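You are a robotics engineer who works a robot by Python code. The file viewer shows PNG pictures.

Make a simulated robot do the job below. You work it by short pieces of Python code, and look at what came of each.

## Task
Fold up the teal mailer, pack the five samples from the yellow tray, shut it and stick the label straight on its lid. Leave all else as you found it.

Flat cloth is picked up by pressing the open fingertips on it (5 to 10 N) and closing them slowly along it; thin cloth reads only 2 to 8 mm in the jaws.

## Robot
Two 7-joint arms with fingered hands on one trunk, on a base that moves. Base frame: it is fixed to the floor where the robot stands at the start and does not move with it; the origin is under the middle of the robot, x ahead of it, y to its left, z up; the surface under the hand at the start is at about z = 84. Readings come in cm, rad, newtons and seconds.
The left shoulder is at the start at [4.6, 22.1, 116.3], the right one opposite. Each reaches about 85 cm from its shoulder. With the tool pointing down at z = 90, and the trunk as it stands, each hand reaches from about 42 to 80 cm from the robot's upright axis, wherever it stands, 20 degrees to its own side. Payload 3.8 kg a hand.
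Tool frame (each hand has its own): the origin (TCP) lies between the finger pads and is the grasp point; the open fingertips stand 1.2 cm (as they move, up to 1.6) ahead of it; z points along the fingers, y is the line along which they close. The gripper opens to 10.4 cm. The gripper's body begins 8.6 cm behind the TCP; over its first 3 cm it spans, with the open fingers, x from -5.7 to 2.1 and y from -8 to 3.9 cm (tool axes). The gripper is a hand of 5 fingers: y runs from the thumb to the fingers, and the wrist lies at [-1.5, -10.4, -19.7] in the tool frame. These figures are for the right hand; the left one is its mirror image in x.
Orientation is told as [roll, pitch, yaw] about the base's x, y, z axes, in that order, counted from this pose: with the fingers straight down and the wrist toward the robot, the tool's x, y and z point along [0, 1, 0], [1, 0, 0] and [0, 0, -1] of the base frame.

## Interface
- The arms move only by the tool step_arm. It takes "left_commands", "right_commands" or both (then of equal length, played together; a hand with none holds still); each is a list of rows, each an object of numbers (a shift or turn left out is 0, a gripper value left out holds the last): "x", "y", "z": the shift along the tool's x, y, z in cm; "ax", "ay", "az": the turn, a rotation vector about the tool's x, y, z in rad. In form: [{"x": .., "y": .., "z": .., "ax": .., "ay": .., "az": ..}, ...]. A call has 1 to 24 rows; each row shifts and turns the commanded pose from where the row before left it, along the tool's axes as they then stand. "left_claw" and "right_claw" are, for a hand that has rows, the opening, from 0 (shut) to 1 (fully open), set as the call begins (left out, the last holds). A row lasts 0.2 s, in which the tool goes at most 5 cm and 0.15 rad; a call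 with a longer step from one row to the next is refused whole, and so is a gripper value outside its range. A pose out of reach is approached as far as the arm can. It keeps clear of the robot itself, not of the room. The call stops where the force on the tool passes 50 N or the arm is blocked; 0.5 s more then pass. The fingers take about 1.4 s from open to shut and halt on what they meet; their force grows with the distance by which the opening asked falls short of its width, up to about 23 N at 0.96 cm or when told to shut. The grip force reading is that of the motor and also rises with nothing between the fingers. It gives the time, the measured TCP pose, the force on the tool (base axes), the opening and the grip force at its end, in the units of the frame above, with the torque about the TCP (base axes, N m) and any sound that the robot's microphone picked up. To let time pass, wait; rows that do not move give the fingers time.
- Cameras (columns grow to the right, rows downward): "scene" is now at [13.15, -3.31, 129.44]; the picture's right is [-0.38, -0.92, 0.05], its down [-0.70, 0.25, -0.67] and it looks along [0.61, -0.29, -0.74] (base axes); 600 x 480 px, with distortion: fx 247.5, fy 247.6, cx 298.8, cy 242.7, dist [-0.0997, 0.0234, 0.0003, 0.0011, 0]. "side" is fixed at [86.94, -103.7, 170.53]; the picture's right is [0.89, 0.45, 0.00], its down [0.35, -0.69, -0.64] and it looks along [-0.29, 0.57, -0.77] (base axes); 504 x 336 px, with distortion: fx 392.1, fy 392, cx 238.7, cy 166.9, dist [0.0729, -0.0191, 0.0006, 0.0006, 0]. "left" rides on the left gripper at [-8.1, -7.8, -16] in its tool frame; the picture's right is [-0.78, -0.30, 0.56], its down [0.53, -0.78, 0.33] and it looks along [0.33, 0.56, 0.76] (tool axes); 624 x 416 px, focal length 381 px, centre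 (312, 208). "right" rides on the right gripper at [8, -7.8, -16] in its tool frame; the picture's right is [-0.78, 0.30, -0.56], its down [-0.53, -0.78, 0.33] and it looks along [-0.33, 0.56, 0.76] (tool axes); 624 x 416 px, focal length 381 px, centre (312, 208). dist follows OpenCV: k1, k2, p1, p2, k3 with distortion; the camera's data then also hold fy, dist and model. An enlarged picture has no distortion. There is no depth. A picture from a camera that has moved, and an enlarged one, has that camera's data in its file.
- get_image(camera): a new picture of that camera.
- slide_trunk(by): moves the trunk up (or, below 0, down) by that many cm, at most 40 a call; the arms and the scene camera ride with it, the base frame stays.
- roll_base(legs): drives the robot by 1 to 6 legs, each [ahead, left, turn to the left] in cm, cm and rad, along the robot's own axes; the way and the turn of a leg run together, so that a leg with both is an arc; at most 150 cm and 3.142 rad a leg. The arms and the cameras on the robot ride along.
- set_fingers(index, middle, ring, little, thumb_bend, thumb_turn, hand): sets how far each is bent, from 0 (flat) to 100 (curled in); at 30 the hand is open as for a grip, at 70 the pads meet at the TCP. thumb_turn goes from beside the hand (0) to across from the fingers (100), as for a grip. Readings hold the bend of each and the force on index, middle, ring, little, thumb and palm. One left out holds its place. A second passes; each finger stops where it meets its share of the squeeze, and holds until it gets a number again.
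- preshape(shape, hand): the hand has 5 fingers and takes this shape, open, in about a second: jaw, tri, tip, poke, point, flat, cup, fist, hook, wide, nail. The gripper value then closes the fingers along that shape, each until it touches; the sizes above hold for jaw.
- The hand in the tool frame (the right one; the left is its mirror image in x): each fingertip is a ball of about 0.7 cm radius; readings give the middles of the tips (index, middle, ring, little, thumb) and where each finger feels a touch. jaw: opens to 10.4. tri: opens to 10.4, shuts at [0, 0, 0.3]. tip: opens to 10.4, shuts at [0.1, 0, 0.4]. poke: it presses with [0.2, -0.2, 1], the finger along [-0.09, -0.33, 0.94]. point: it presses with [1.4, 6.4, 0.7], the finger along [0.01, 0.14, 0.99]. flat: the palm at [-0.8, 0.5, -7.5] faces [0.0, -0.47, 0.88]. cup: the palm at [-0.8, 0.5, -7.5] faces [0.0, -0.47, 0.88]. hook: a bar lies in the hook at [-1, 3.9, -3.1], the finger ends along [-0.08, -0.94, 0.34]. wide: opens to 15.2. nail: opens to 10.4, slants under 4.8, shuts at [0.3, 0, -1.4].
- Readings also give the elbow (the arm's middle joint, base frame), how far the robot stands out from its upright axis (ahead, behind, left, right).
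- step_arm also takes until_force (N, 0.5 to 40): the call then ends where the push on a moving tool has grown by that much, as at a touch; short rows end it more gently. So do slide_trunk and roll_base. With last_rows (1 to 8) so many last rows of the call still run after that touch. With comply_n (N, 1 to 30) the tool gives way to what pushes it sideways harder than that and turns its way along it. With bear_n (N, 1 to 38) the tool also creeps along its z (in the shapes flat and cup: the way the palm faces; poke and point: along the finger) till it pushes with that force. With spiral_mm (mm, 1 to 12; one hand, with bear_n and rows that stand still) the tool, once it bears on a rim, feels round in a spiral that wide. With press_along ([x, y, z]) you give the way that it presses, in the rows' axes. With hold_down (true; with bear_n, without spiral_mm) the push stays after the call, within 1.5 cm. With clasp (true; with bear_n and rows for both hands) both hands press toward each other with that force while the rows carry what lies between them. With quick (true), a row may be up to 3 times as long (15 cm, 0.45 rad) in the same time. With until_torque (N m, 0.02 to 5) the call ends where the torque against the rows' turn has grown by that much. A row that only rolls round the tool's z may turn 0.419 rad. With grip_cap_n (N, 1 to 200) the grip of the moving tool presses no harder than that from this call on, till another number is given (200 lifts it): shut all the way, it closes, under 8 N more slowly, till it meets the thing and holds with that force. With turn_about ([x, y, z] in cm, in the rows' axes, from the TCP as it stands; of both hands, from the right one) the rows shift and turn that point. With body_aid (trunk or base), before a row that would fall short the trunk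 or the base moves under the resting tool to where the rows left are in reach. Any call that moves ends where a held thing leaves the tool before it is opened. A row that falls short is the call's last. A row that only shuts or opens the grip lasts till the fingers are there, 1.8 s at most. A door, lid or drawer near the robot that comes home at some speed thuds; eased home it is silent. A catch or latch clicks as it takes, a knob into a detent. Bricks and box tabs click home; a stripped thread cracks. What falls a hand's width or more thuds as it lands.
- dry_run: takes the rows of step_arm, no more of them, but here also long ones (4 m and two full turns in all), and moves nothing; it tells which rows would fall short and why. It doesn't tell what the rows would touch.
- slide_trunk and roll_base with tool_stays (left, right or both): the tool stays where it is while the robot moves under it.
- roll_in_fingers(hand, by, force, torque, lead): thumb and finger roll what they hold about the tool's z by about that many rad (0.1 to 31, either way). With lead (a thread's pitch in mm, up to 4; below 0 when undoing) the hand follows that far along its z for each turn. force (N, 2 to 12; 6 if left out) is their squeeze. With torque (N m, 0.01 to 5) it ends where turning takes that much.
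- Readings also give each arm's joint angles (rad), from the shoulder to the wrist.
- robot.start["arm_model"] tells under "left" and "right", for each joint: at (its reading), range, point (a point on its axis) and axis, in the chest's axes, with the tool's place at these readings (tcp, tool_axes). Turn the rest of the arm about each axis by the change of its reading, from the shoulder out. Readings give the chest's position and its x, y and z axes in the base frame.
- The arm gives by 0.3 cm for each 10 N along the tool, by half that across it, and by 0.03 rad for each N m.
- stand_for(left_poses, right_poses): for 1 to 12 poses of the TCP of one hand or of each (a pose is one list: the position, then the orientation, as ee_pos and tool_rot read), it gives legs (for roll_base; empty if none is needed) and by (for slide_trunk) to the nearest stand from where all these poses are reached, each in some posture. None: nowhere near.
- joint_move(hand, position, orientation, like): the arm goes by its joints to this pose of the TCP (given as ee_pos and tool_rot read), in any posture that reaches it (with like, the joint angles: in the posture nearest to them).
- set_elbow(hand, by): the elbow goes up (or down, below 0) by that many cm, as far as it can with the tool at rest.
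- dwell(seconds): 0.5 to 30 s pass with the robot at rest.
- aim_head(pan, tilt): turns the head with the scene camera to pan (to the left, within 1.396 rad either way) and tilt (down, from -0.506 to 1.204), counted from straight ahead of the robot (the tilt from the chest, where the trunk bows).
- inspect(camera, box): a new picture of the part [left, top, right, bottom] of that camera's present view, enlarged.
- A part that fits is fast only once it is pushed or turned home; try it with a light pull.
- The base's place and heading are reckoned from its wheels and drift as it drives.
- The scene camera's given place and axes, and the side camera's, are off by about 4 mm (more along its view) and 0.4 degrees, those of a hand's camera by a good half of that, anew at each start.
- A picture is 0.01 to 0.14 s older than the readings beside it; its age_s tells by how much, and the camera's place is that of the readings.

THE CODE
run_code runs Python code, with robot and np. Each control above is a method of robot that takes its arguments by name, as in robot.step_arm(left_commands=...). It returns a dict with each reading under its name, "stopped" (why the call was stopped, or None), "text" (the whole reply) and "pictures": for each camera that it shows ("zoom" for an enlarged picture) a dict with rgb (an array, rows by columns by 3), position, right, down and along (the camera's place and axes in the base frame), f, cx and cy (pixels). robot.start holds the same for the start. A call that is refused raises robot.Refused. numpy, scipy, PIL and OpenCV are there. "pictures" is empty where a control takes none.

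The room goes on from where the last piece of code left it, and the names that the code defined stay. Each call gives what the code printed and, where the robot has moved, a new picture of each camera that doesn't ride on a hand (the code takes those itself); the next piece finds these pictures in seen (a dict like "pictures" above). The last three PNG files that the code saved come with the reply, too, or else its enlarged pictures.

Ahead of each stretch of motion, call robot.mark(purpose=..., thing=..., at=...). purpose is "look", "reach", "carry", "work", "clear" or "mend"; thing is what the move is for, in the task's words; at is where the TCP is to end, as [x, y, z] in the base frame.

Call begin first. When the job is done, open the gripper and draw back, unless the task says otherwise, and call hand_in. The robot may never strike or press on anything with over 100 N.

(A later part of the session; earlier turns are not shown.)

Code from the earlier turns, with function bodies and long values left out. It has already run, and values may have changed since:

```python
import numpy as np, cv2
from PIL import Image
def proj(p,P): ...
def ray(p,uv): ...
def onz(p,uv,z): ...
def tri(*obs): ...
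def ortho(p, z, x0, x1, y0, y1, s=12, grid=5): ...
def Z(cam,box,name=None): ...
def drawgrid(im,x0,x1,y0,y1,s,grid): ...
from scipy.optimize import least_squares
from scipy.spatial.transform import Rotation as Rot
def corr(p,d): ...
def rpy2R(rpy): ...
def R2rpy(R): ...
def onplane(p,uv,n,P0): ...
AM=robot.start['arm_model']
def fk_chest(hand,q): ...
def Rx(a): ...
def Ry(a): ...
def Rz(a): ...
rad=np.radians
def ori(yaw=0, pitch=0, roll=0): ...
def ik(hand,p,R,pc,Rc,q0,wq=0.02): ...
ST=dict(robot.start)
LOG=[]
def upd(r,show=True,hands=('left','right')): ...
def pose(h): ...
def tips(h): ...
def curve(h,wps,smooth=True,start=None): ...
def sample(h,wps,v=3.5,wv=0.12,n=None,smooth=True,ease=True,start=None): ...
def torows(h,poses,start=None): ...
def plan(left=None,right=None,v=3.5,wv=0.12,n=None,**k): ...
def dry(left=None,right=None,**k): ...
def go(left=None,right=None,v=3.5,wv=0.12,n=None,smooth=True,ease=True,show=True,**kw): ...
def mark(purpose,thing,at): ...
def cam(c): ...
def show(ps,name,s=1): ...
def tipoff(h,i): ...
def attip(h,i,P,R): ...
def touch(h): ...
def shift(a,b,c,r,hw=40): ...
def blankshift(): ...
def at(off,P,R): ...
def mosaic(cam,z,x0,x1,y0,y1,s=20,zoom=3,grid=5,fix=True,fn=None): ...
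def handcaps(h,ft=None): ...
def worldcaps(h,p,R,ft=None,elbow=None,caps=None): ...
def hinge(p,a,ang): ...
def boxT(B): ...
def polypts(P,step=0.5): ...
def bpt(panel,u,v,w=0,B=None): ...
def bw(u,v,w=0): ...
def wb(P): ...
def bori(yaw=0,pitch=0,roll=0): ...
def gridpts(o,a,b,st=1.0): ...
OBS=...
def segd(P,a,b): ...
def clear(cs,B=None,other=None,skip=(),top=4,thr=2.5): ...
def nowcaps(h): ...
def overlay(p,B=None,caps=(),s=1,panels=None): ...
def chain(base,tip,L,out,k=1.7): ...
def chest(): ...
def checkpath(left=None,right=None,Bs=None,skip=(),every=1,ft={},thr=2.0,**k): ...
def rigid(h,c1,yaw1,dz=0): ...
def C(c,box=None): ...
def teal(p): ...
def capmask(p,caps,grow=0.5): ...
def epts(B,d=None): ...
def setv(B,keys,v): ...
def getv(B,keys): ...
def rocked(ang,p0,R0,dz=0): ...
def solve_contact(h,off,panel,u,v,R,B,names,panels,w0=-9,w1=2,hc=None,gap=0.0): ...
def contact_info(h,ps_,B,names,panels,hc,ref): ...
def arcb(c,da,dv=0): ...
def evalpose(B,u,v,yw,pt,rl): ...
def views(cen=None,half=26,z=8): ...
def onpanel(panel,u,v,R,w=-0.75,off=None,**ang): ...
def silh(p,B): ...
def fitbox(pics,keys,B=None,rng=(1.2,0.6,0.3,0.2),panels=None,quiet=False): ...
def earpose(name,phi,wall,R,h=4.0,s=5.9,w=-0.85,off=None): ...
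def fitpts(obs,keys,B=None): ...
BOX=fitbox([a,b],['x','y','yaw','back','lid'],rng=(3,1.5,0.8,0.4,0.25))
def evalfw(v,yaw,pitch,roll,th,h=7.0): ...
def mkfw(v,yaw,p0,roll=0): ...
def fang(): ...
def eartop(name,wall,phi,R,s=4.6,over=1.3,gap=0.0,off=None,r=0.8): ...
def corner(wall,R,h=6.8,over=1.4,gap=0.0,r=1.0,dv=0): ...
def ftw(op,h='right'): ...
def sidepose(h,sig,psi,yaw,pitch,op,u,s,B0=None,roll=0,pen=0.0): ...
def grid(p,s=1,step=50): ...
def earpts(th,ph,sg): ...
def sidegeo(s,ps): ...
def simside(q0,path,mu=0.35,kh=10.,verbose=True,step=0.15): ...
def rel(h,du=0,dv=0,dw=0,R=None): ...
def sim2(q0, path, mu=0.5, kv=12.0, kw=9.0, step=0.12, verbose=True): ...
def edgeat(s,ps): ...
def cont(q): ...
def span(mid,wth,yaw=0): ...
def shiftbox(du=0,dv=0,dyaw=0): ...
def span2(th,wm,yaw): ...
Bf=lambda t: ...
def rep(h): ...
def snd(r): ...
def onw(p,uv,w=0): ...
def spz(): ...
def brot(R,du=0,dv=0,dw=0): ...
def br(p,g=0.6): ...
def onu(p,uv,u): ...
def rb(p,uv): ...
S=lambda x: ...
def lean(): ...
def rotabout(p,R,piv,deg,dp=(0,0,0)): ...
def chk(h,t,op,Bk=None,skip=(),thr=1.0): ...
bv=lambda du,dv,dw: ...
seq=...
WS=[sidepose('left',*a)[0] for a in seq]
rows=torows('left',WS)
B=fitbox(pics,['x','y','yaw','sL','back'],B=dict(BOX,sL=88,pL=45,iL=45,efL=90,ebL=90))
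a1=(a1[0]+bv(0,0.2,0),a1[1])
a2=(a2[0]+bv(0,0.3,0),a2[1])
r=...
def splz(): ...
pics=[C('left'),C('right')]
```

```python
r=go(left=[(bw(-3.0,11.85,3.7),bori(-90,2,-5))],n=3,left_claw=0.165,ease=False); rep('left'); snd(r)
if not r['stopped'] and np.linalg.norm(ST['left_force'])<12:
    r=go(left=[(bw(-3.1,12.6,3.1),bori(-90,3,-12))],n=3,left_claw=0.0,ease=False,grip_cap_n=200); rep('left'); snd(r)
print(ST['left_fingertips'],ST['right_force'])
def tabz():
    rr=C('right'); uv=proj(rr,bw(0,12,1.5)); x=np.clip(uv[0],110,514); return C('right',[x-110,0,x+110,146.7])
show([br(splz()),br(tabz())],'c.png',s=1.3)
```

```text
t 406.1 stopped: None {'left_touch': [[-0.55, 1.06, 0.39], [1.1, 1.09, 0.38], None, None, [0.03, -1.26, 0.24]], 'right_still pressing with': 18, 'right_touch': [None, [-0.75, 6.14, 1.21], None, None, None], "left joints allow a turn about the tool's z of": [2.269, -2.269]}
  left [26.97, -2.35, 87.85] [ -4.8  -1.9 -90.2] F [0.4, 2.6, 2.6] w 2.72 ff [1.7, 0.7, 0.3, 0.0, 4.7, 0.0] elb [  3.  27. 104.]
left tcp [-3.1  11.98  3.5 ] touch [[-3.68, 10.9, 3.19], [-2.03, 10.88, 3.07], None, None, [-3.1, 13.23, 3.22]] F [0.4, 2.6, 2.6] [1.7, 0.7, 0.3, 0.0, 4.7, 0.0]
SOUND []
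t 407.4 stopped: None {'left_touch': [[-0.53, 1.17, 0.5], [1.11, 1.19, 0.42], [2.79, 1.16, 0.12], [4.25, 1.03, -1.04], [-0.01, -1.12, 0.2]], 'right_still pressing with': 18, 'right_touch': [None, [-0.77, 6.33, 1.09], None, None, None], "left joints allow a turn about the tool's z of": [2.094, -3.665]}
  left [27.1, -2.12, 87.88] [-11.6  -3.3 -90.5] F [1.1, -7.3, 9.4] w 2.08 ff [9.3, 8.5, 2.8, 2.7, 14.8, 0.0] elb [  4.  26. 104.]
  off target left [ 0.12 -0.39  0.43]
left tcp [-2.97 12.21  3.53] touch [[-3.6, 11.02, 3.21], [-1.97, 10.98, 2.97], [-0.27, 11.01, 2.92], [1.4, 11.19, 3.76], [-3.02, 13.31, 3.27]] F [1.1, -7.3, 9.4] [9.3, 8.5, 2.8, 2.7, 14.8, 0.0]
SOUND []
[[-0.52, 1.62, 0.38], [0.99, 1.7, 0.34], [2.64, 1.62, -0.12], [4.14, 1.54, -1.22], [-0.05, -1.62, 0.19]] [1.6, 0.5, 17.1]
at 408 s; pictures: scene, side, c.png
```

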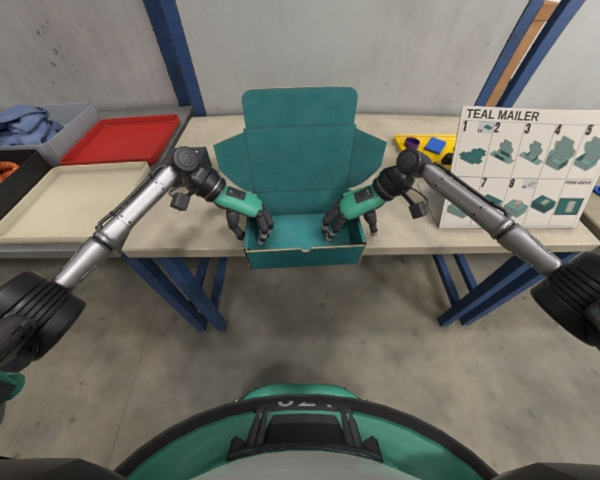

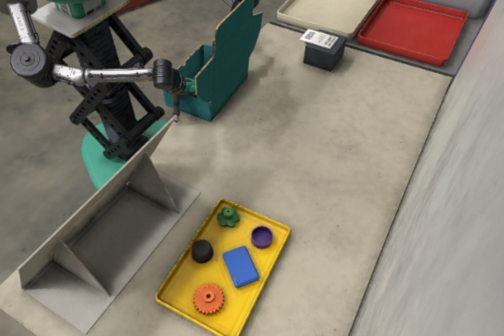

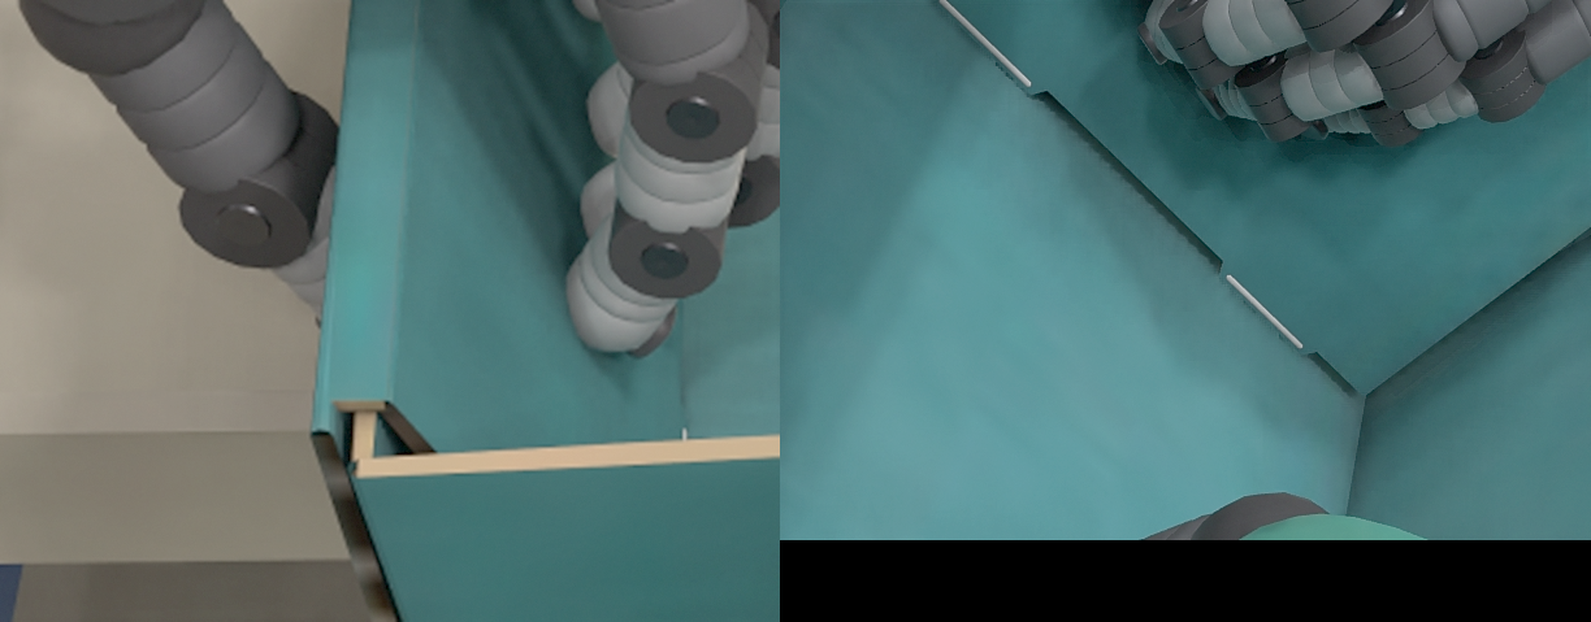

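```python
p,R=pose('left')
r=go(left=[(p+bv(0,-0.7,-1.25),bori(-90,-5,-5))],n=4,grip_cap_n=4,left_claw=0.0); rep('left'); snd(r)
p,R=pose('left')
r=go(left=[(p+bv(0,0.5,0.45),bori(-90,11,-5))],n=7,grip_cap_n=200,left_claw=0.0,ease=False); rep('left'); snd(r)
print(ST['left_fingertips'],ST['right_force'])
show([br(splz()),br(tabz())],'c.png',s=1.3)
```

```text
t 408.9 stopped: None {'left_touch': [[-0.56, 1.11, 0.59], [1.22, 1.28, 0.74], [2.82, 1.31, 0.21], None, [-0.03, -1.48, 0.23]], 'right_still pressing with': 18, 'right_touch': [None, [-0.77, 6.13, 1.14], None, None, None], "left joints allow a turn about the tool's z of": [2.269, -2.269]}
  left [27.09, -2.72, 86.92] [ -5.3   5.  -90.6] F [-0.3, -2.6, 11.1] w 2.27 ff [4.7, 4.6, 0.5, 0.0, 5.6, 0.0] elb [  4.  26. 104.]
  off target left [-0.    0.1   0.29]
left tcp [-2.98 11.61  2.57] touch [[-3.6, 10.55, 1.94], [-1.84, 10.4, 1.61], [-0.2, 10.33, 1.99], None, [-3.03, 13.1, 2.47]] F [-0.3, -2.6, 11.1] [4.7, 4.6, 0.5, 0.0, 5.6, 0.0]
SOUND []
t 410.8 stopped: None {'left_touch': [[-0.61, 0.57, 0.26], [1.09, 0.5, 0.23], [2.71, 0.54, -0.31], [4.17, 0.73, -1.32], [-0.1, -0.5, 0.21]], 'right_still pressing with': 18, 'right_touch': [None, [-0.85, 6.04, 1.1], None, None, None], "left joints allow a turn about the tool's z of": [2.269, -2.443]}
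  left [26.89, -1.69, 86.51] [ -5.4  -9.9 -89.3] F [0.3, 3.8, 0.9] w 1.08 ff [8.3, 3.3, 1.1, 4.4, 20.4, 0.0] elb [  1.  27. 103.]
  off target left [-0.2   0.53 -0.86]
left tcp [-3.19 12.64  2.16] touch [[-3.81, 12.03, 2.06], [-2.11, 12.11, 1.92], [-0.45, 12.17, 2.31], [1.1, 12.16, 3.19], [-3.32, 13.09, 1.88]] F [0.3, 3.8, 0.9] [8.3, 3.3, 1.1, 4.4, 20.4, 0.0]
SOUND []
[[-0.69, 0.89, 0.31], [1.05, 0.94, 0.27], [2.72, 1.09, -0.1], [4.21, 1.2, -1.18], [-0.11, -0.87, 0.12]] [0.4, -1.9, 17.2]
at 411 s; pictures: scene, side, c.png
```

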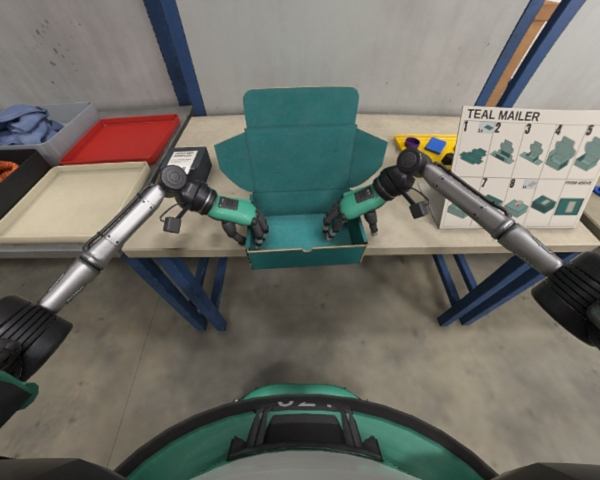

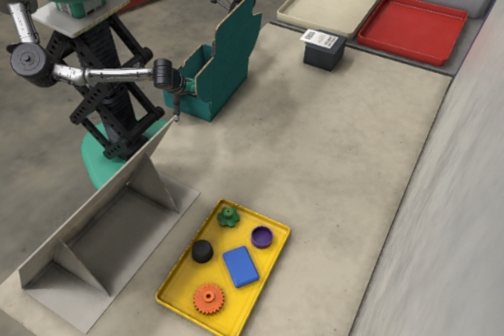

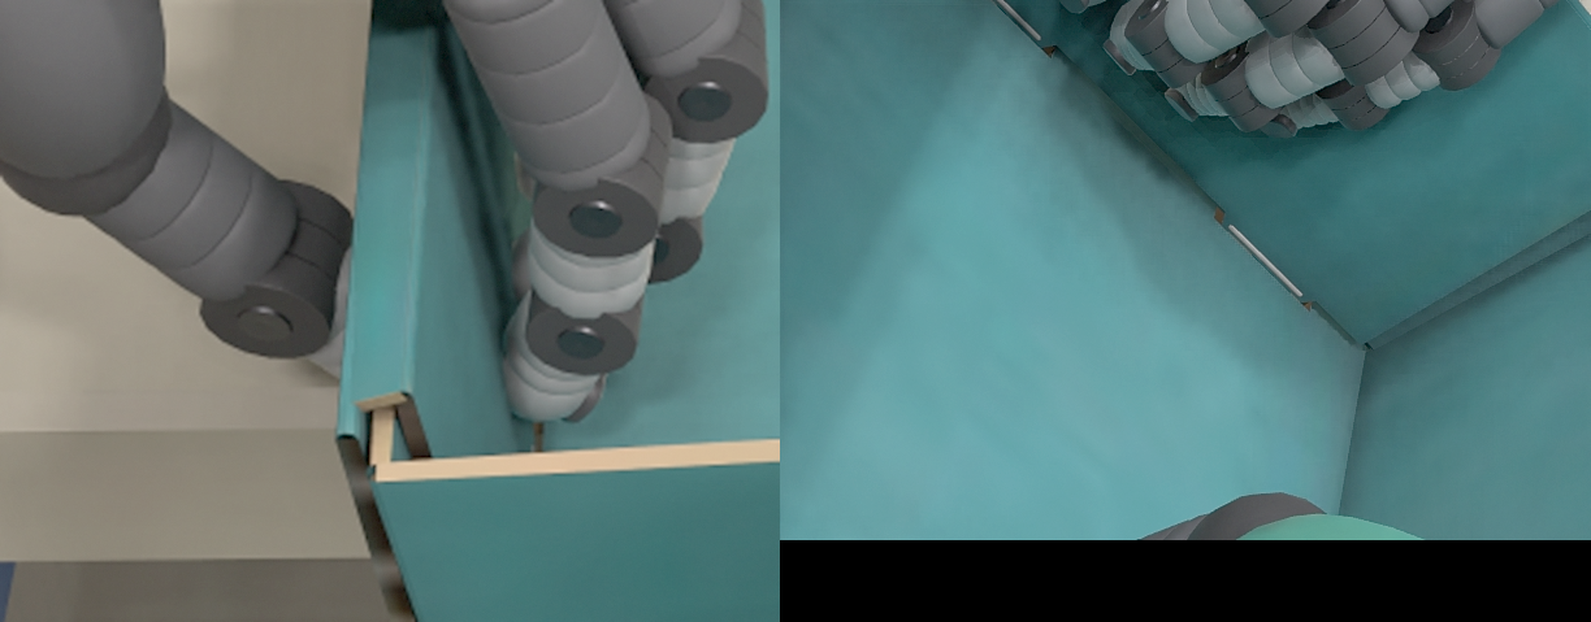

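```python
p,R=pose('left')
mark('work','teal mailer: lock left tabs',p)
t=(p+bv(-0.3,0.1,0.6),bori(-90,4,-19)); chk('left',t,0.5,dict(BOX,sL=90,pL=80,iL=100),skip=('iL','pL','sL','efL','ebL'),thr=1.5)
r=go(left=[t],n=5,grip_cap_n=7,left_claw=0.0); rep('left'); snd(r)
p,R=pose('left'); dn=(R.T@np.array([0,0,-1.])).round(3).tolist()
r=upd(robot.step_arm(left_commands=[{}]*7,bear_n=32,press_along=dn),hands=('left','right')); rep('left'); snd(r)
show([br(splz()),br(tabz())],'c.png',s=1.3)
```

```text
[-3.5 12.7  2.8] op 0.5 idx [-4.2 11.8  2.6] th [-3.6 13.8  2.4] [(1.2, 'f2c', 'base'), (1.5, 'f2c', 'table')] ik 0.0 [ 0.8   0.57 -0.73  1.34  1.61 -1.52 -0.92]
t 412.3 stopped: None {'left_touch': [[-0.59, 0.45, 0.3], [1.15, 0.37, 0.26], [2.76, 0.37, -0.01], None, [0.11, -0.59, 0.36]], 'right_still pressing with': 18, 'right_touch': [None, [-0.79, 6.09, 1.1], None, None, None], "left joints allow a turn about the tool's z of": [1.047, -4.189]}
  left [26.76, -1.72, 87.12] [-19.   -4.2 -88.9] F [1.9, -0.5, 0.6] w 0.86 ff [1.9, 1.1, 0.3, 0.0, 4.1, 0.0] elb [  5.  25. 104.]
left tcp [-3.32 12.61  2.77] touch [[-3.96, 12.13, 2.71], [-2.3, 12.22, 2.18], [-0.69, 12.24, 1.91], None, [-3.35, 13.17, 2.35]] F [1.9, -0.5, 0.6] [1.9, 1.1, 0.3, 0.0, 4.1, 0.0]
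SOUND []
t 414.1 stopped: None {'left_mean force': [-0.27, 3.05, 17.41], 'left_touch': [[-0.56, 0.19, 0.26], [1.04, 0.2, 0.2], [2.85, 0.17, 0.14], None, [-0.31, -0.68, 0.3]], 'right_mean force': [1.07, -2.33, 16.92], 'right_still pressing with': 18, 'right_touch': [None, [-0.79, 6.21, 1.15], None, None, None], "left joints allow a turn about the tool's z of": [1.047, -3.84], 'heard': 'click, click'}
  left [27.03, -2.08, 86.02] [-16.   -4.8 -89.7] F [-1.8, 3.6, 27.5] w 0.86 ff [2.0, 0.8, 0.7, 0.0, 9.5, 20.4] elb [  4.  24. 103.]
  right [28.84, -26.27, 85.73] [-0.9  1.9 88.7] F [2.1, -1.6, 17.5] w 9.81 ff [0.0, 16.7, 0.0, 0.0, 0.0, 0.0] elb [  0. -49. 106.]
left tcp [-3.05 12.25  1.67] touch [[-3.65, 12.04, 1.59], [-2.1, 12.02, 1.21], [-0.34, 12.04, 0.77], None, [-3.43, 12.9, 1.41]] F [-1.8, 3.6, 27.5] [2.0, 0.8, 0.7, 0.0, 9.5, 20.4]
SOUND ['heard: click, click']
at 414 s; pictures: scene, side, c.png
```

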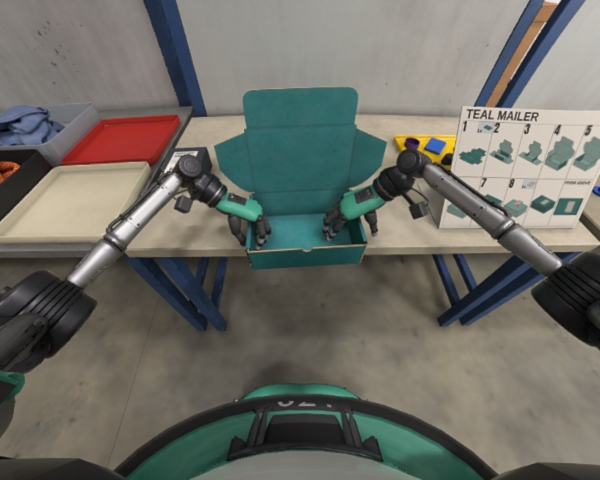

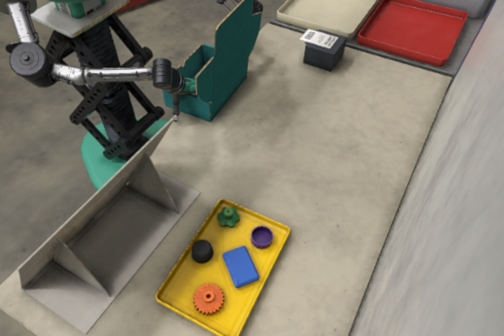

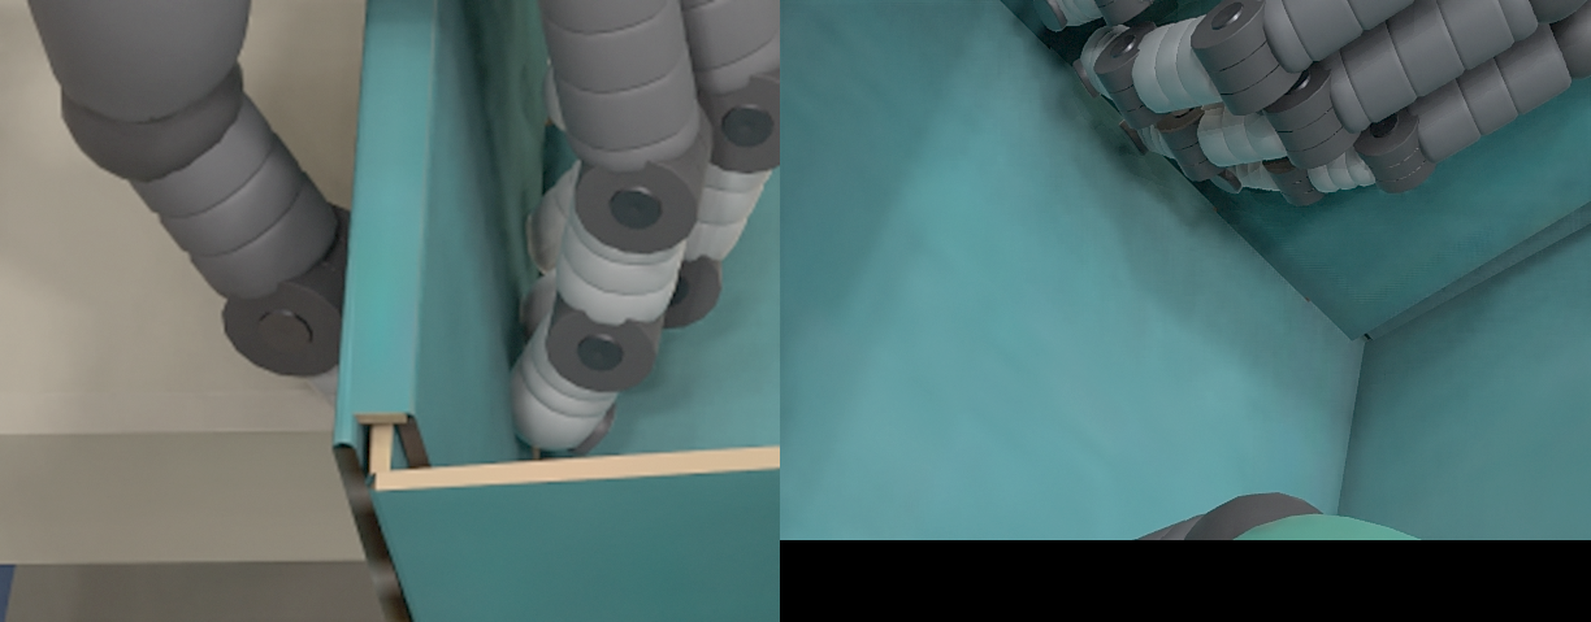

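```python
BOX.update(sL=90,pL=90,iL=90,sR=90,pR=90,iR=90,efL=90,ebL=90)
print(robot.start['stands out'],robot.start['chest position'],robot.start['trunk travel left (down, up)'])
ps=C('side'); uv=proj(ps,np.array([65,-67,85.])); zs=C('side',[uv[0]-115,uv[1]-85,uv[0]+110,uv[1]+65])
pc_=C('scene'); uv=proj(pc_,np.array([65,-62,85.])); zc=C('scene',[uv[0]-50,uv[1]-40,uv[0]+50,uv[1]+40])
show([zs],'c.png',s=2.4); show([zc],'b.png',s=2)
```

```text
[55.9, 31.6, 30.0, 54.7] [0.61, 0.04, 116.69] [-24.0, 21.7]
at 414 s; pictures: c.png, b.png
```

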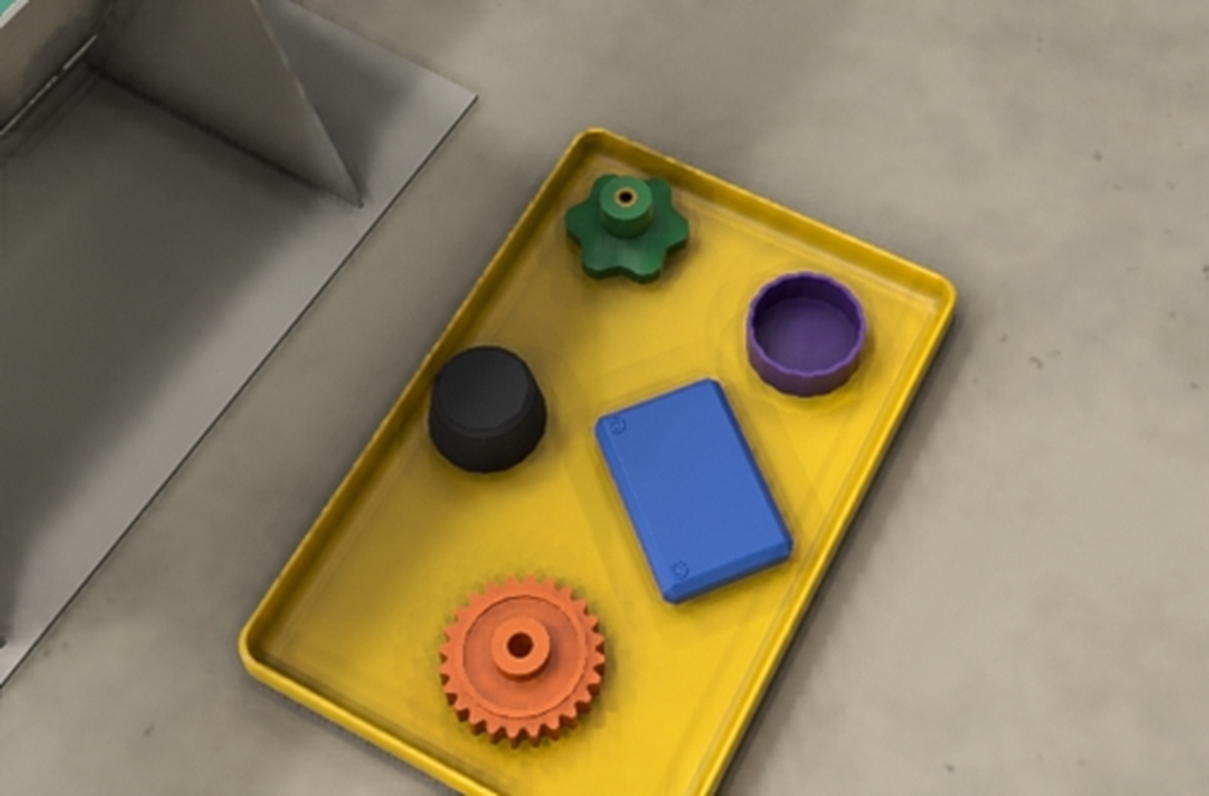

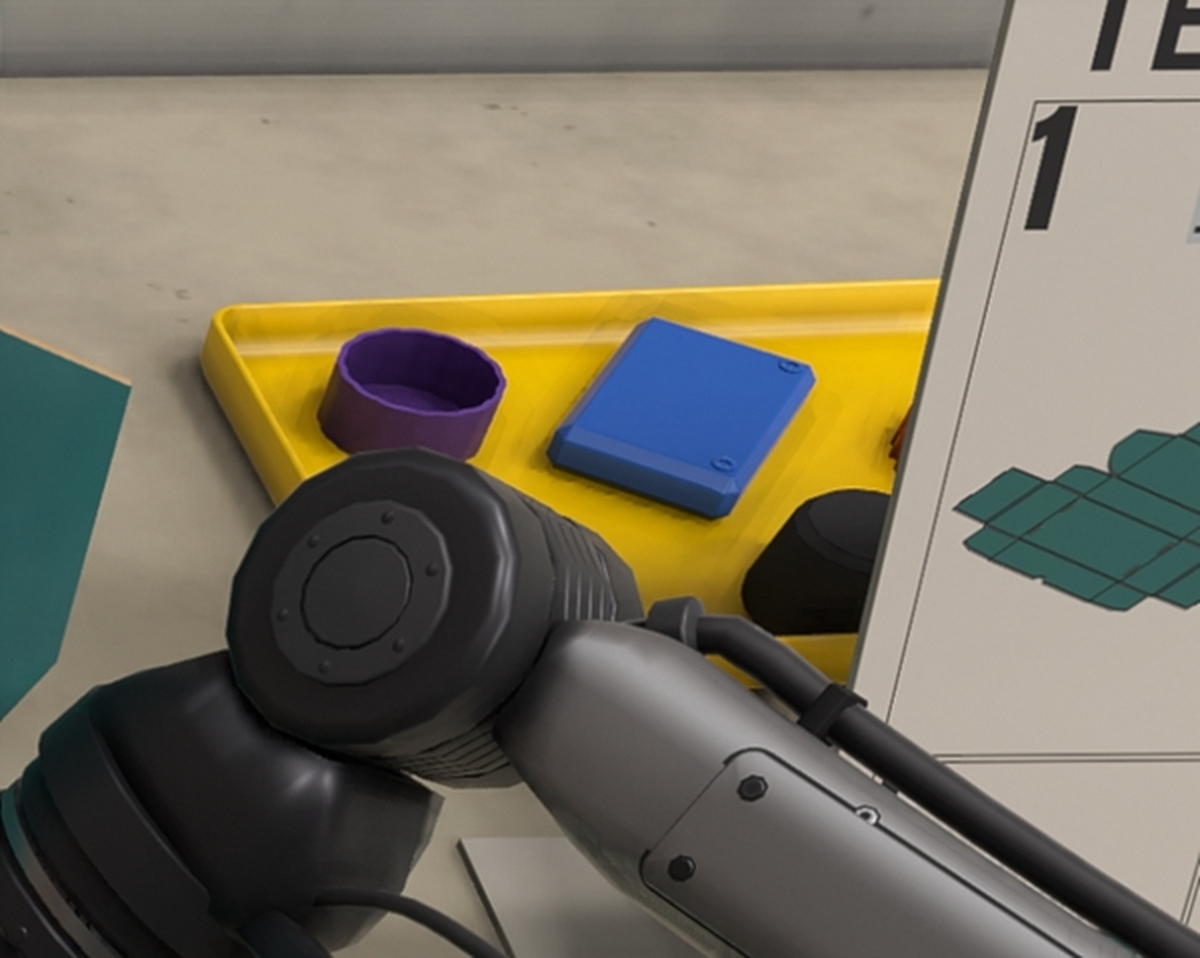

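```python
s1=lambda x:(np.array(x)+.5)/2.4-.5; s2=lambda x:(np.array(x)+.5)/2-.5
for nm,a,b in[('screw1',(617,426),(724,464)),('screw2',(681,570),(790,367)),('c1',(712,381),(570,428)),('c2',(788,540),(655,320)),('c3',(678,590),(808,364)),('c4',(604,420),(738,482)),('capC',(807,323),(421,371)),('traycorner',(948,285),(222,310))]:
    X,e=tri((zs,s1(a)),(zc,s2(b))); print(nm,X.round(2),np.round(e,2))
def sz(a,b,z): return np.linalg.norm(onz(zs,s1(a),z)-onz(zs,s1(b),z)).round(2)
print('cap',sz((748,323),(866,323),87))
print('foot top',onz(zs,s1((486,388)),87.6).round(2),sz((440,388),(532,388),87.6),'bottom',onz(zs,s1((488,418)),84.4).round(2),sz((429,415),(547,415),84.4))
print('knob top',onz(zs,s1((625,197)),88).round(2),sz((600,197),(651,197),88),'star',onz(zs,s1((627,225)),85.7).round(2),sz((565,222),(689,227),85.7))
print('gear top',onz(zs,s1((520,645)),86.8).round(2),sz((492,645),(549,645),86.8),'disc',onz(zs,s1((522,655)),85.5).round(2),sz((439,657),(606,657),85.5))
for uv in[(592,130),(955,290),(240,650)]: print(onz(zs,s1(uv),86).round(1))
print(zs['position'])
```

```text
screw1 [ 64.64 -66.25  86.17] [0.03 0.03]
screw2 [ 70.13 -70.92  86.14] [0. 0.]
c1 [ 67.35 -62.31  86.  ] [0.01 0.01]
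c2 [ 73.54 -67.7   86.07] [0.06 0.06]
c3 [ 70.4  -71.72  86.05] [0. 0.]
c4 [ 63.88 -66.3   86.07] [0.1 0.1]
capC [ 70.04 -58.05  86.63] [0.01 0.01]
traycorner [ 74.97 -53.06  86.24] [0.05 0.05]
cap 5.33
foot top [ 59.01 -67.87  87.6 ] 4.04 bottom [ 58.78 -67.76  84.4 ] 5.33
knob top [ 59.95 -56.55  88.  ] 2.38 star [ 60.02 -56.6   85.7 ] 5.9
gear top [ 65.85 -76.98  86.8 ] 2.32 disc [ 65.8 -76.9  85.5] 6.88
[ 56.  -52.7  86. ]
[ 75.3 -53.1  86. ]
[ 55.5 -82.1  86. ]
[  86.853 -103.639  170.662]
at 414 s; pictures: none, as the robot has not moved
```

```python
zs2=C('side',[0,0,240,160]); 
im=np.ascontiguousarray(cv2.resize(zs2['rgb'],None,fx=2.4,fy=2.4,interpolation=cv2.INTER_CUBIC))
rx,ry,rh=ST['robot x, y, heading']
for z,col in[(84,(255,0,0)),(30,(255,255,0))]:
    for hw in(10,20):
        P=np.array([[a*hw,b*hw,0] for a,b in[(1,1),(1,-1),(-1,-1),(-1,1)]])@Rz(rh).T+[rx,ry,z]
        cv2.polylines(im,[(proj(zs2,P)*2.4).astype(np.int32)],True,col,1,cv2.LINE_AA)
Image.fromarray(im).save('c.png')
print(sorted(set((tuple(l['trunk travel left (down, up)']),round(l['chest position'][2])) for l in LOG))[:40:4])
```

```text
[((-36.0, 9.6), 129), ((-29.0, 16.6), 122)]
at 414 s; pictures: c.png
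```

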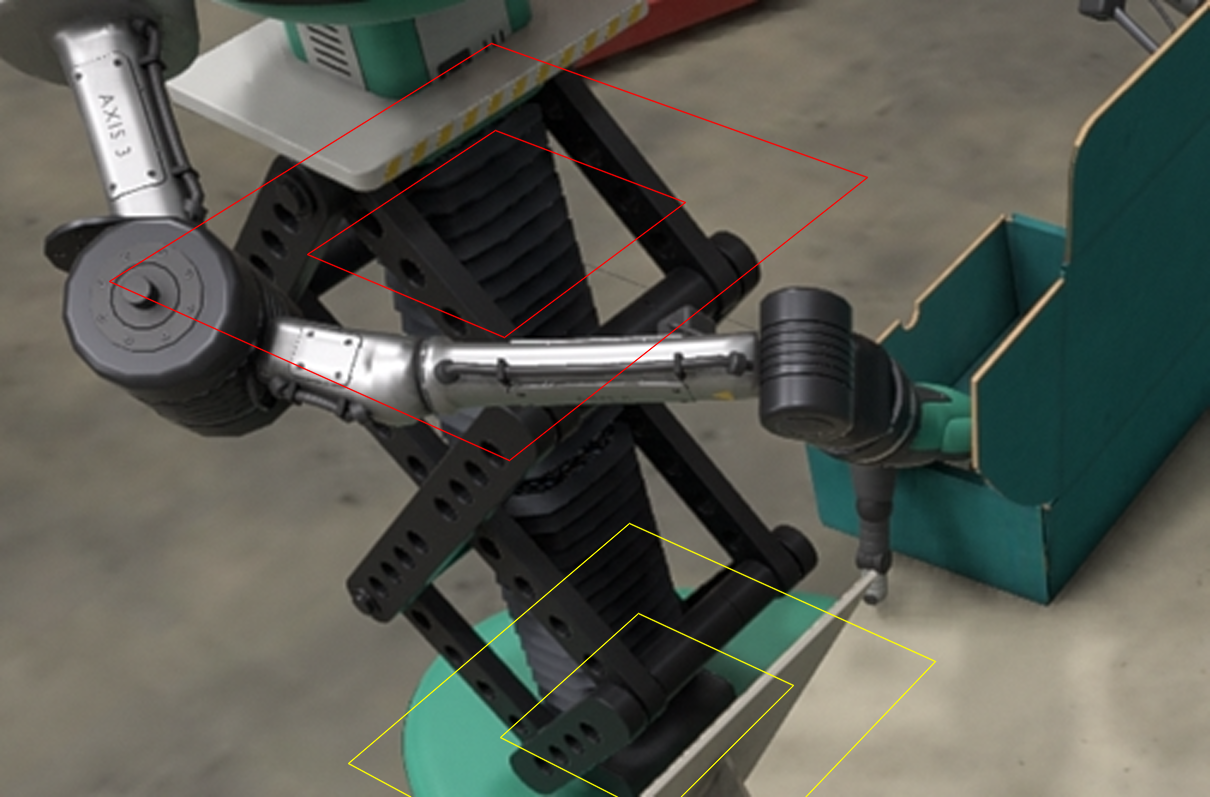

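```python
l=[l for l in LOG if round(l['chest position'][2])==129][-1]; print(l['chest position'],l['chest axes'],l['robot x, y, heading'])
def chestat(x,y,hd,t):
    dx=np.interp(t,[0,5,12,22],[0.61,-0.87,-1.8,-1.8]); tilt=np.interp(t,[0,5,12,22],[7.1,4.2,2.3,2.3])
    return np.array([x,y,116.69+1.03*t])+Rz(hd)@np.array([dx,0,0]), Rz(hd)@Ry(rad(tilt))
def iks(hand,p,R,pc,Rc,sw=45,q0=None):
    pt=Rc.T@(np.array(p)-pc); Rt=Rc.T@R; rg=np.array(AM[hand]['range']); sg=1 if hand=='left' else -1
    def swiv(pts):
        S,E,Wr=pts[1],pts[3],pts[5]; n=(Wr-S)/np.linalg.norm(Wr-S); d=np.array([0,0,-1.]); d=d-n*(d@n); d/=np.linalg.norm(d); o=sg*np.cross(n,d); e=E-S
        return np.arctan2(e@o,e@d)
    def f(q):
        a,b,pts,_=fk_chest(hand,q)
        return np.r_[a-pt,20*Rot.from_matrix(b@Rt.T).as_rotvec(),1.0*(swiv(pts)-rad(sw))]
    q0=np.array([0.8,0.6,-0.7,1.3,0.3,-1.2,0.3]) if q0 is None else q0
    s=least_squares(f,np.clip(q0,rg[:,0]+.06,rg[:,1]-.06),bounds=(rg[:,0]+.05,rg[:,1]-.05),max_nfev=80)
    P=fk_chest(hand,s.x)[2]; pts=pc+P@Rc.T
    return s.x,np.linalg.norm(s.fun[:6]),pts[1],pts[3],pts[5],np.degrees(swiv(P))
# what swivel does the real arm choose?
for l in LOG[::12]:
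    out=[]
    for h,sg in(('left',1),('right',-1)):
        P=fk_chest(h,np.array(l[h+'_joint angles']))[2]; S,E,Wr=P[1],P[3],P[5]; n=(Wr-S)/np.linalg.norm(Wr-S); d=np.array([0,0,-1.]); d=d-n*(d@n); d/=np.linalg.norm(d); o=sg*np.cross(n,d); e=E-S
        out.append((round(np.degrees(np.arctan2(e@o,e@d))),round(np.linalg.norm(Wr-S))))
    print(l['clock'],out,end=' | ')
SAM={'knob':(60,-56.6,86.5),'cap':(70.04,-58.05,85.8),'foot':(58.9,-67.8,85.8),'case':(68.8,-67,85.5),'gear':(65.8,-76.9,86)}
def armclear(S,E,Wr,P): return min(segd(P,S,E).min()-4.5,segd(P,E,E+1e-3).min()-6.5,segd(P,E,Wr).min()-3.6,segd(P,Wr,Wr+1e-3).min()-5.5)
print()
for hd,x in[(-50,0),(-65,2),(-80,5),(-90,7)]:
  for y in(-30,-37,-44):
    for t in(5,12):
        pc,Rc=chestat(x,y,rad(hd),t); o=[]
        for k in('gear','foot'):
            q,e,S,E,Wr,sw=iks('left',np.array(SAM[k]),ori(-50,5),pc,Rc); o.append((round(e,1),round(armclear(S,E,Wr,OBS['card']),1),round(np.linalg.norm(Wr-S))))
        print(hd,x,y,t,S.round(0),o)
```

```text
[-12.95, -11.98, 129.0] [[0.9966, -0.0775, -0.0265], [0.0775, 0.997, 0.0002], [0.0264, -0.0022, 0.9996]] [-11.07, -12.28, -0.077]
2.1 [(12, 40), (101, 34)] | 24.6 [(30, 49), (53, 36)] | 43.0 [(30, 49), (56, 38)] | 61.8 [(30, 49), (52, 37)] | 79.2 [(36, 49), (53, 31)] | 106.0 [(52, 31), (62, 55)] | 128.9 [(52, 31), (74, 40)] | 161.1 [(52, 31), (48, 62)] | 208.2 [(88, 42), (68, 45)] | 242.3 [(49, 44), (34, 34)] | 267.4 [(50, 42), (64, 57)] | 289.8 [(50, 42), (58, 48)] | 310.4 [(52, 38), (60, 48)] | 334.5 [(47, 42), (61, 44)] | 352.2 [(47, 41), (64, 49)] | 369.8 [(47, 42), (64, 48)] | 389.5 [(40, 40), (62, 51)] | 414.1 [(51, 53), (62, 51)] | 
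-50 0 -30 5 [ 19. -18. 122.] [(np.float64(2.4), np.float64(-2.7), 62), (np.float64(0.0), np.float64(0.6), 54)]
-50 0 -30 12 [ 18. -17. 129.] [(np.float64(5.2), np.float64(-2.9), 62), (np.float64(0.0), np.float64(0.6), 58)]
-50 0 -37 5 [ 19. -25. 122.] [(np.float64(0.0), np.float64(0.3), 60), (np.float64(0.0), np.float64(0.6), 49)]
-50 0 -37 12 [ 18. -24. 129.] [(np.float64(1.0), np.float64(-1.7), 62), (np.float64(0.0), np.float64(0.6), 53)]
-50 0 -44 5 [ 19. -32. 122.] [(np.float64(0.0), np.float64(1.9), 56), (np.float64(0.0), np.float64(0.6), 45)]
-50 0 -44 12 [ 18. -31. 129.] [(np.float64(0.0), np.float64(-1.4), 59), (np.float64(0.0), np.float64(0.6), 49)]
-65 2 -30 5 [ 23. -23. 122.] [(np.float64(0.0), np.float64(2.3), 59), (np.float64(0.0), np.float64(0.6), 48)]
-65 2 -30 12 [ 23. -23. 129.] [(np.float64(0.0), np.float64(-0.9), 62), (np.float64(0.0), np.float64(0.6), 52)]
-65 2 -37 5 [ 23. -30. 122.] [(np.float64(0.0), np.float64(1.7), 54), (np.float64(0.0), np.float64(0.6), 43)]
-65 2 -37 12 [ 23. -30. 129.] [(np.float64(0.0), np.float64(1.7), 57), (np.float64(0.0), np.float64(0.6), 47)]
-65 2 -44 5 [ 23. -37. 122.] [(np.float64(0.0), np.float64(1.3), 49), (np.float64(0.0), np.float64(0.6), 39)]
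-65 2 -44 12 [ 23. -37. 129.] [(np.float64(0.0), np.float64(2.2), 53), (np.float64(0.0), np.float64(0.6), 43)]
-80 5 -30 5 [ 27. -29. 122.] [(np.float64(0.0), np.float64(1.6), 52), (np.float64(0.0), np.float64(0.6), 41)]
-80 5 -30 12 [ 27. -28. 129.] [(np.float64(0.0), np.float64(2.7), 55), (np.float64(0.0), np.float64(0.6), 46)]
-80 5 -37 5 [ 27. -36. 122.] [(np.float64(0.0), np.float64(1.2), 47), (np.float64(0.0), np.float64(0.6), 37)]
-80 5 -37 12 [ 27. -35. 129.] [(np.float64(0.0), np.float64(2.4), 51), (np.float64(0.0), np.float64(0.6), 41)]
-80 5 -44 5 [ 27. -43. 122.] [(np.float64(0.0), np.float64(1.0), 43), (np.float64(0.0), np.float64(0.6), 33)]
-80 5 -44 12 [ 27. -42. 129.] [(np.float64(0.0), np.float64(2.2), 47), (np.float64(0.1), np.float64(0.7), 38)]
-90 7 -30 5 [ 29. -33. 122.] [(np.float64(0.0), np.float64(1.3), 48), (np.float64(0.0), np.float64(0.6), 38)]
-90 7 -30 12 [ 29. -32. 129.] [(np.float64(0.0), np.float64(2.4), 52), (np.float64(0.0), np.float64(0.6), 42)]
-90 7 -37 5 [ 29. -40. 122.] [(np.float64(0.0), np.float64(1.1), 43), (np.float64(0.0), np.float64(0.6), 34)]
-90 7 -37 12 [ 29. -39. 129.] [(np.float64(0.0), np.float64(2.2), 47), (np.float64(0.1), np.float64(0.7), 38)]
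-90 7 -44 5 [ 29. -47. 122.] [(np.float64(0.0), np.float64(0.9), 40), (np.float64(0.1), np.float64(0.6), 31)]
-90 7 -44 12 [ 29. -46. 129.] [(np.float64(0.1), np.float64(3.1), 44), (np.float64(0.2), np.float64(0.8), 35)]
at 414 s; pictures: none, as the robot has not moved
```

```python
P=OBS['card']; print(len(P)); 
for z in np.unique(P[:,2].round(0))[::3]: Q=P[P[:,2].round(0)==z]; print(z,Q.min(0).round(1),Q.max(0).round(1))
ps=C('side'); pc_=C('scene')
def dots(p,P,s):
    im=np.ascontiguousarray(cv2.resize(p['rgb'],None,fx=s,fy=s,interpolation=cv2.INTER_CUBIC))
    for q in proj(p,P): cv2.circle(im,(int(q[0]*s),int(q[1]*s)),1,(255,0,0),-1)
    return im
zs2=C('side',[0,100,354,336]); zc2=C('scene',[400,85,600,245])
Image.fromarray(dots(zs2,P,2)).save('c.png'); Image.fromarray(dots(zc2,P,1.6)).save('b.png')
```

```text
1769
84.0 [ 27.3 -94.1  84.2] [ 48.  -51.8  84.2]
87.0 [ 28.7 -94.   86.7] [ 49.5 -51.7  86.7]
90.0 [ 30.7 -93.9  90. ] [ 51.5 -51.6  90.1]
93.0 [ 32.1 -93.8  92.5] [ 53.5 -51.5  93.4]
96.0 [ 34.  -93.6  95.9] [ 55.  -51.3  96.1]
99.0 [ 35.5 -93.6  98.6] [ 57.  -51.2  99.5]
102.0 [ 37.4 -93.4 102. ] [ 40.4 -51.1 102. ]
105.0 [ 38.8 -93.3 104.6] [ 42.3 -51.  105.4]
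108.0 [ 40.8 -93.2 108. ] [ 43.8 -50.9 108. ]
at 414 s; pictures: c.png, b.png
```

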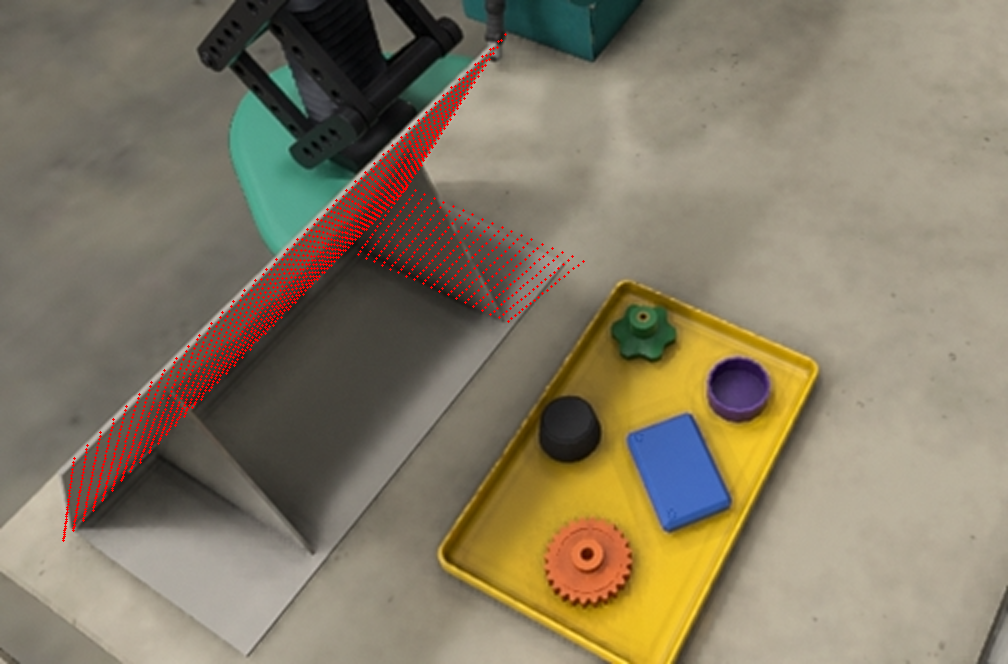

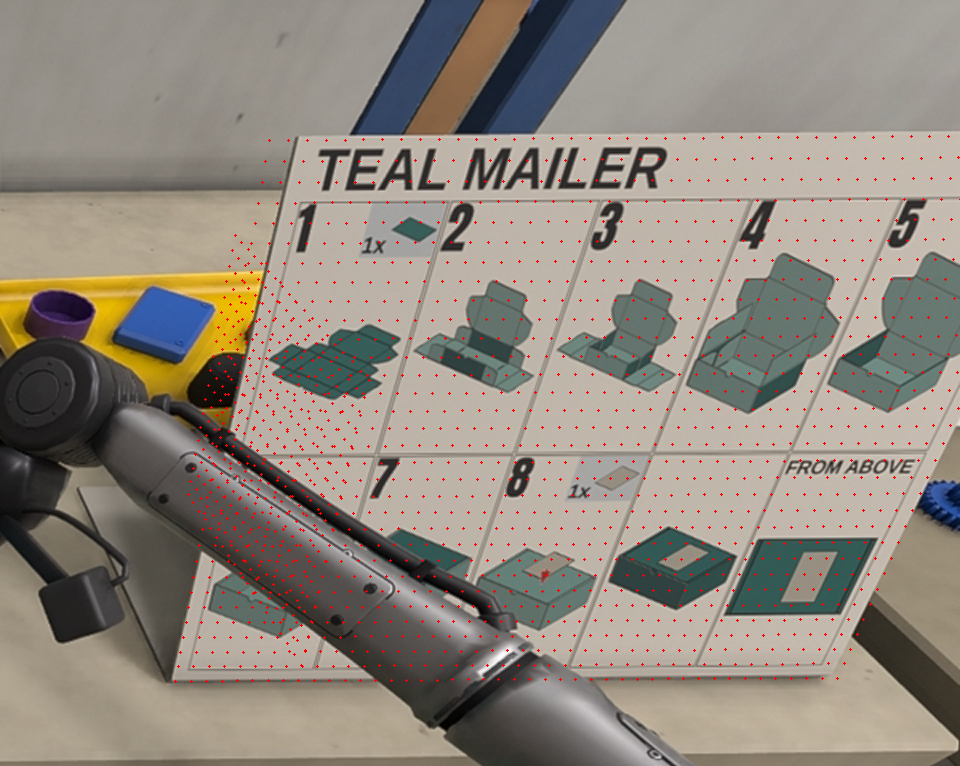

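```python
A0,A1,B0_,B1=np.array([30.3,-51.8,84.2]),np.array([45.2,-51.2,110.4]),np.array([27.5,-94,84.2]),np.array([42.3,-93.2,110.4])
pts=[(A0+(A1-A0)*a)*(1-b)+(B0_+(B1-B0_)*a)*b for a in np.linspace(0,1,21) for b in np.linspace(0,1,30)]
for y in(-59,-85):
    pts+=[np.array([30.5,y,84.2])*(1-a-b)+np.array([48.5,y,84.2])*a+np.array([40,y,101])*b for a in np.linspace(0,1,12) for b in np.linspace(0,1,12) if a+b<=1]
OBS['card']=np.array(pts)
def evalstand(x,y,hd,t,boxes,yaws=(-55,),sw=50):
    pc,Rc=chestat(x,y,rad(hd),t); o=[]
    for k in SAM:
        q,e,S,E,Wr,s=iks('left',np.array(SAM[k]),ori(yaws[0],3),pc,Rc,sw); o.append('%s e%.1f c%.1f r%d'%(k,e,armclear(S,E,Wr,OBS['card']),np.linalg.norm(Wr-S)))
    print((x,y,hd,t),o)
    for bx,by in boxes:
        o=[]
        for yw in(0,-30,-60):
            for dy in(-7,7):
                q,e,S,E,Wr,s=iks('left',np.array([bx-1,by+dy,86.]),ori(yw,0),pc,Rc,sw); o.append('%d/%d e%.1f r%d E%s'%(yw,dy,e,np.linalg.norm(Wr-S),E.round(0)))
        print('   box',bx,by,o)
for st in[(1,-36,-60,5),(3,-33,-70,5),(3,-33,-70,10)]: evalstand(*st,[(42,-10),(50,-15),(58,-18)])
```

```text
(1, -36, -60, 5) ['knob e0.0 c6.1 r41', 'cap e0.0 c14.7 r50', 'foot e0.0 c4.7 r46', 'case e0.0 c10.0 r53', 'gear e0.0 c3.8 r57']
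   box 42 -10 ['0/-7 e3.7 r26 E[ 29.  -3. 135.]', '0/7 e1.6 r30 E[ 30.  -5. 138.]', '-30/-7 e0.5 r26 E[ 30.  -5. 138.]', '-30/7 e0.1 r36 E[ 30.  -4. 138.]', '-60/-7 e0.1 r30 E[ 30.  -5. 138.]', '-60/7 e0.1 r40 E[ 49. -18. 123.]']
   box 50 -15 ['0/-7 e1.9 r26 E[ 28.   0. 128.]', '0/7 e0.1 r31 E[ 30.  -4. 137.]', '-30/-7 e0.2 r27 E[ 29.  -1. 133.]', '-30/7 e0.1 r36 E[ 30.  -4. 137.]', '-60/-7 e0.1 r32 E[ 28.  -1. 132.]', '-60/7 e0.1 r40 E[ 29.  -2. 134.]']
   box 58 -18 ['0/-7 e0.1 r29 E[ 27.   1. 117.]', '0/7 e0.1 r34 E[ 28.  -1. 132.]', '-30/-7 e0.1 r32 E[ 27.   1. 121.]', '-30/7 e0.1 r39 E[ 28.  -1. 131.]', '-60/-7 e0.1 r37 E[ 27.   1. 118.]', '-60/7 e0.1 r44 E[ 27.   1. 126.]']
(3, -33, -70, 5) ['knob e0.0 c6.1 r38', 'cap e0.0 c15.0 r47', 'foot e0.0 c4.8 r44', 'case e0.0 c11.3 r50', 'gear e0.0 c6.1 r54']
   box 42 -10 ['0/-7 e4.7 r26 E[ 41.  -8. 135.]', '0/7 e4.5 r27 E[ 38. -10. 140.]', '-30/-7 e1.3 r26 E[ 50. -17. 131.]', '-30/7 e4.7 r31 E[ 51. -16. 127.]', '-60/-7 e0.5 r28 E[ 37.  -8. 139.]', '-60/7 e4.7 r37 E[ 38.  -8. 138.]']
   box 50 -15 ['0/-7 e3.5 r26 E[ 36.  -4. 134.]', '0/7 e0.9 r29 E[ 37.  -8. 138.]', '-30/-7 e0.5 r26 E[ 37.  -7. 137.]', '-30/7 e2.7 r32 E[ 37.  -7. 138.]', '-60/-7 e0.1 r30 E[ 37.  -7. 137.]', '-60/7 e0.1 r39 E[ 54. -24. 124.]']
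   box 58 -18 ['0/-7 e0.1 r27 E[ 36.  -2. 127.]', '0/7 e0.1 r32 E[ 37.  -7. 137.]', '-30/-7 e0.1 r30 E[ 36.  -3. 132.]', '-30/7 e0.1 r37 E[ 54. -30. 126.]', '-60/-7 e0.1 r34 E[ 51. -39. 128.]', '-60/7 e3.7 r44 E[ 36.  -2. 130.]']
(3, -33, -70, 10) ['knob e0.0 c6.1 r41', 'cap e0.0 c14.7 r49', 'foot e0.0 c4.5 r46', 'case e0.0 c10.0 r53', 'gear e0.0 c3.9 r57']
   box 42 -10 ['0/-7 e1.4 r26 E[ 49. -12. 132.]', '0/7 e5.2 r29 E[ 45. -11. 138.]', '-30/-7 e0.6 r28 E[ 52. -19. 130.]', '-30/7 e4.4 r34 E[ 51. -15. 129.]', '-60/-7 e0.1 r31 E[ 54. -24. 128.]', '-60/7 e5.5 r38 E[ 36.  -5. 141.]']
   box 50 -15 ['0/-7 e0.2 r26 E[ 34.  -0. 131.]', '0/7 e1.0 r32 E[ 35.  -3. 139.]', '-30/-7 e0.1 r29 E[ 35.  -1. 135.]', '-30/7 e1.8 r35 E[ 35.  -3. 139.]', '-60/-7 e0.6 r32 E[ 35.  -2. 135.]', '-60/7 e0.1 r41 E[ 53. -21. 128.]']
   box 58 -18 ['0/-7 e0.1 r30 E[ 35.  -0. 125.]', '0/7 e0.1 r35 E[ 35.  -2. 136.]', '-30/-7 e0.1 r33 E[ 35.  -0. 129.]', '-30/7 e0.1 r39 E[ 35.  -2. 136.]', '-60/-7 e0.1 r37 E[ 35.  -0. 129.]', '-60/7 e0.1 r44 E[ 54. -25. 129.]']
at 414 s; pictures: none, as the robot has not moved
```

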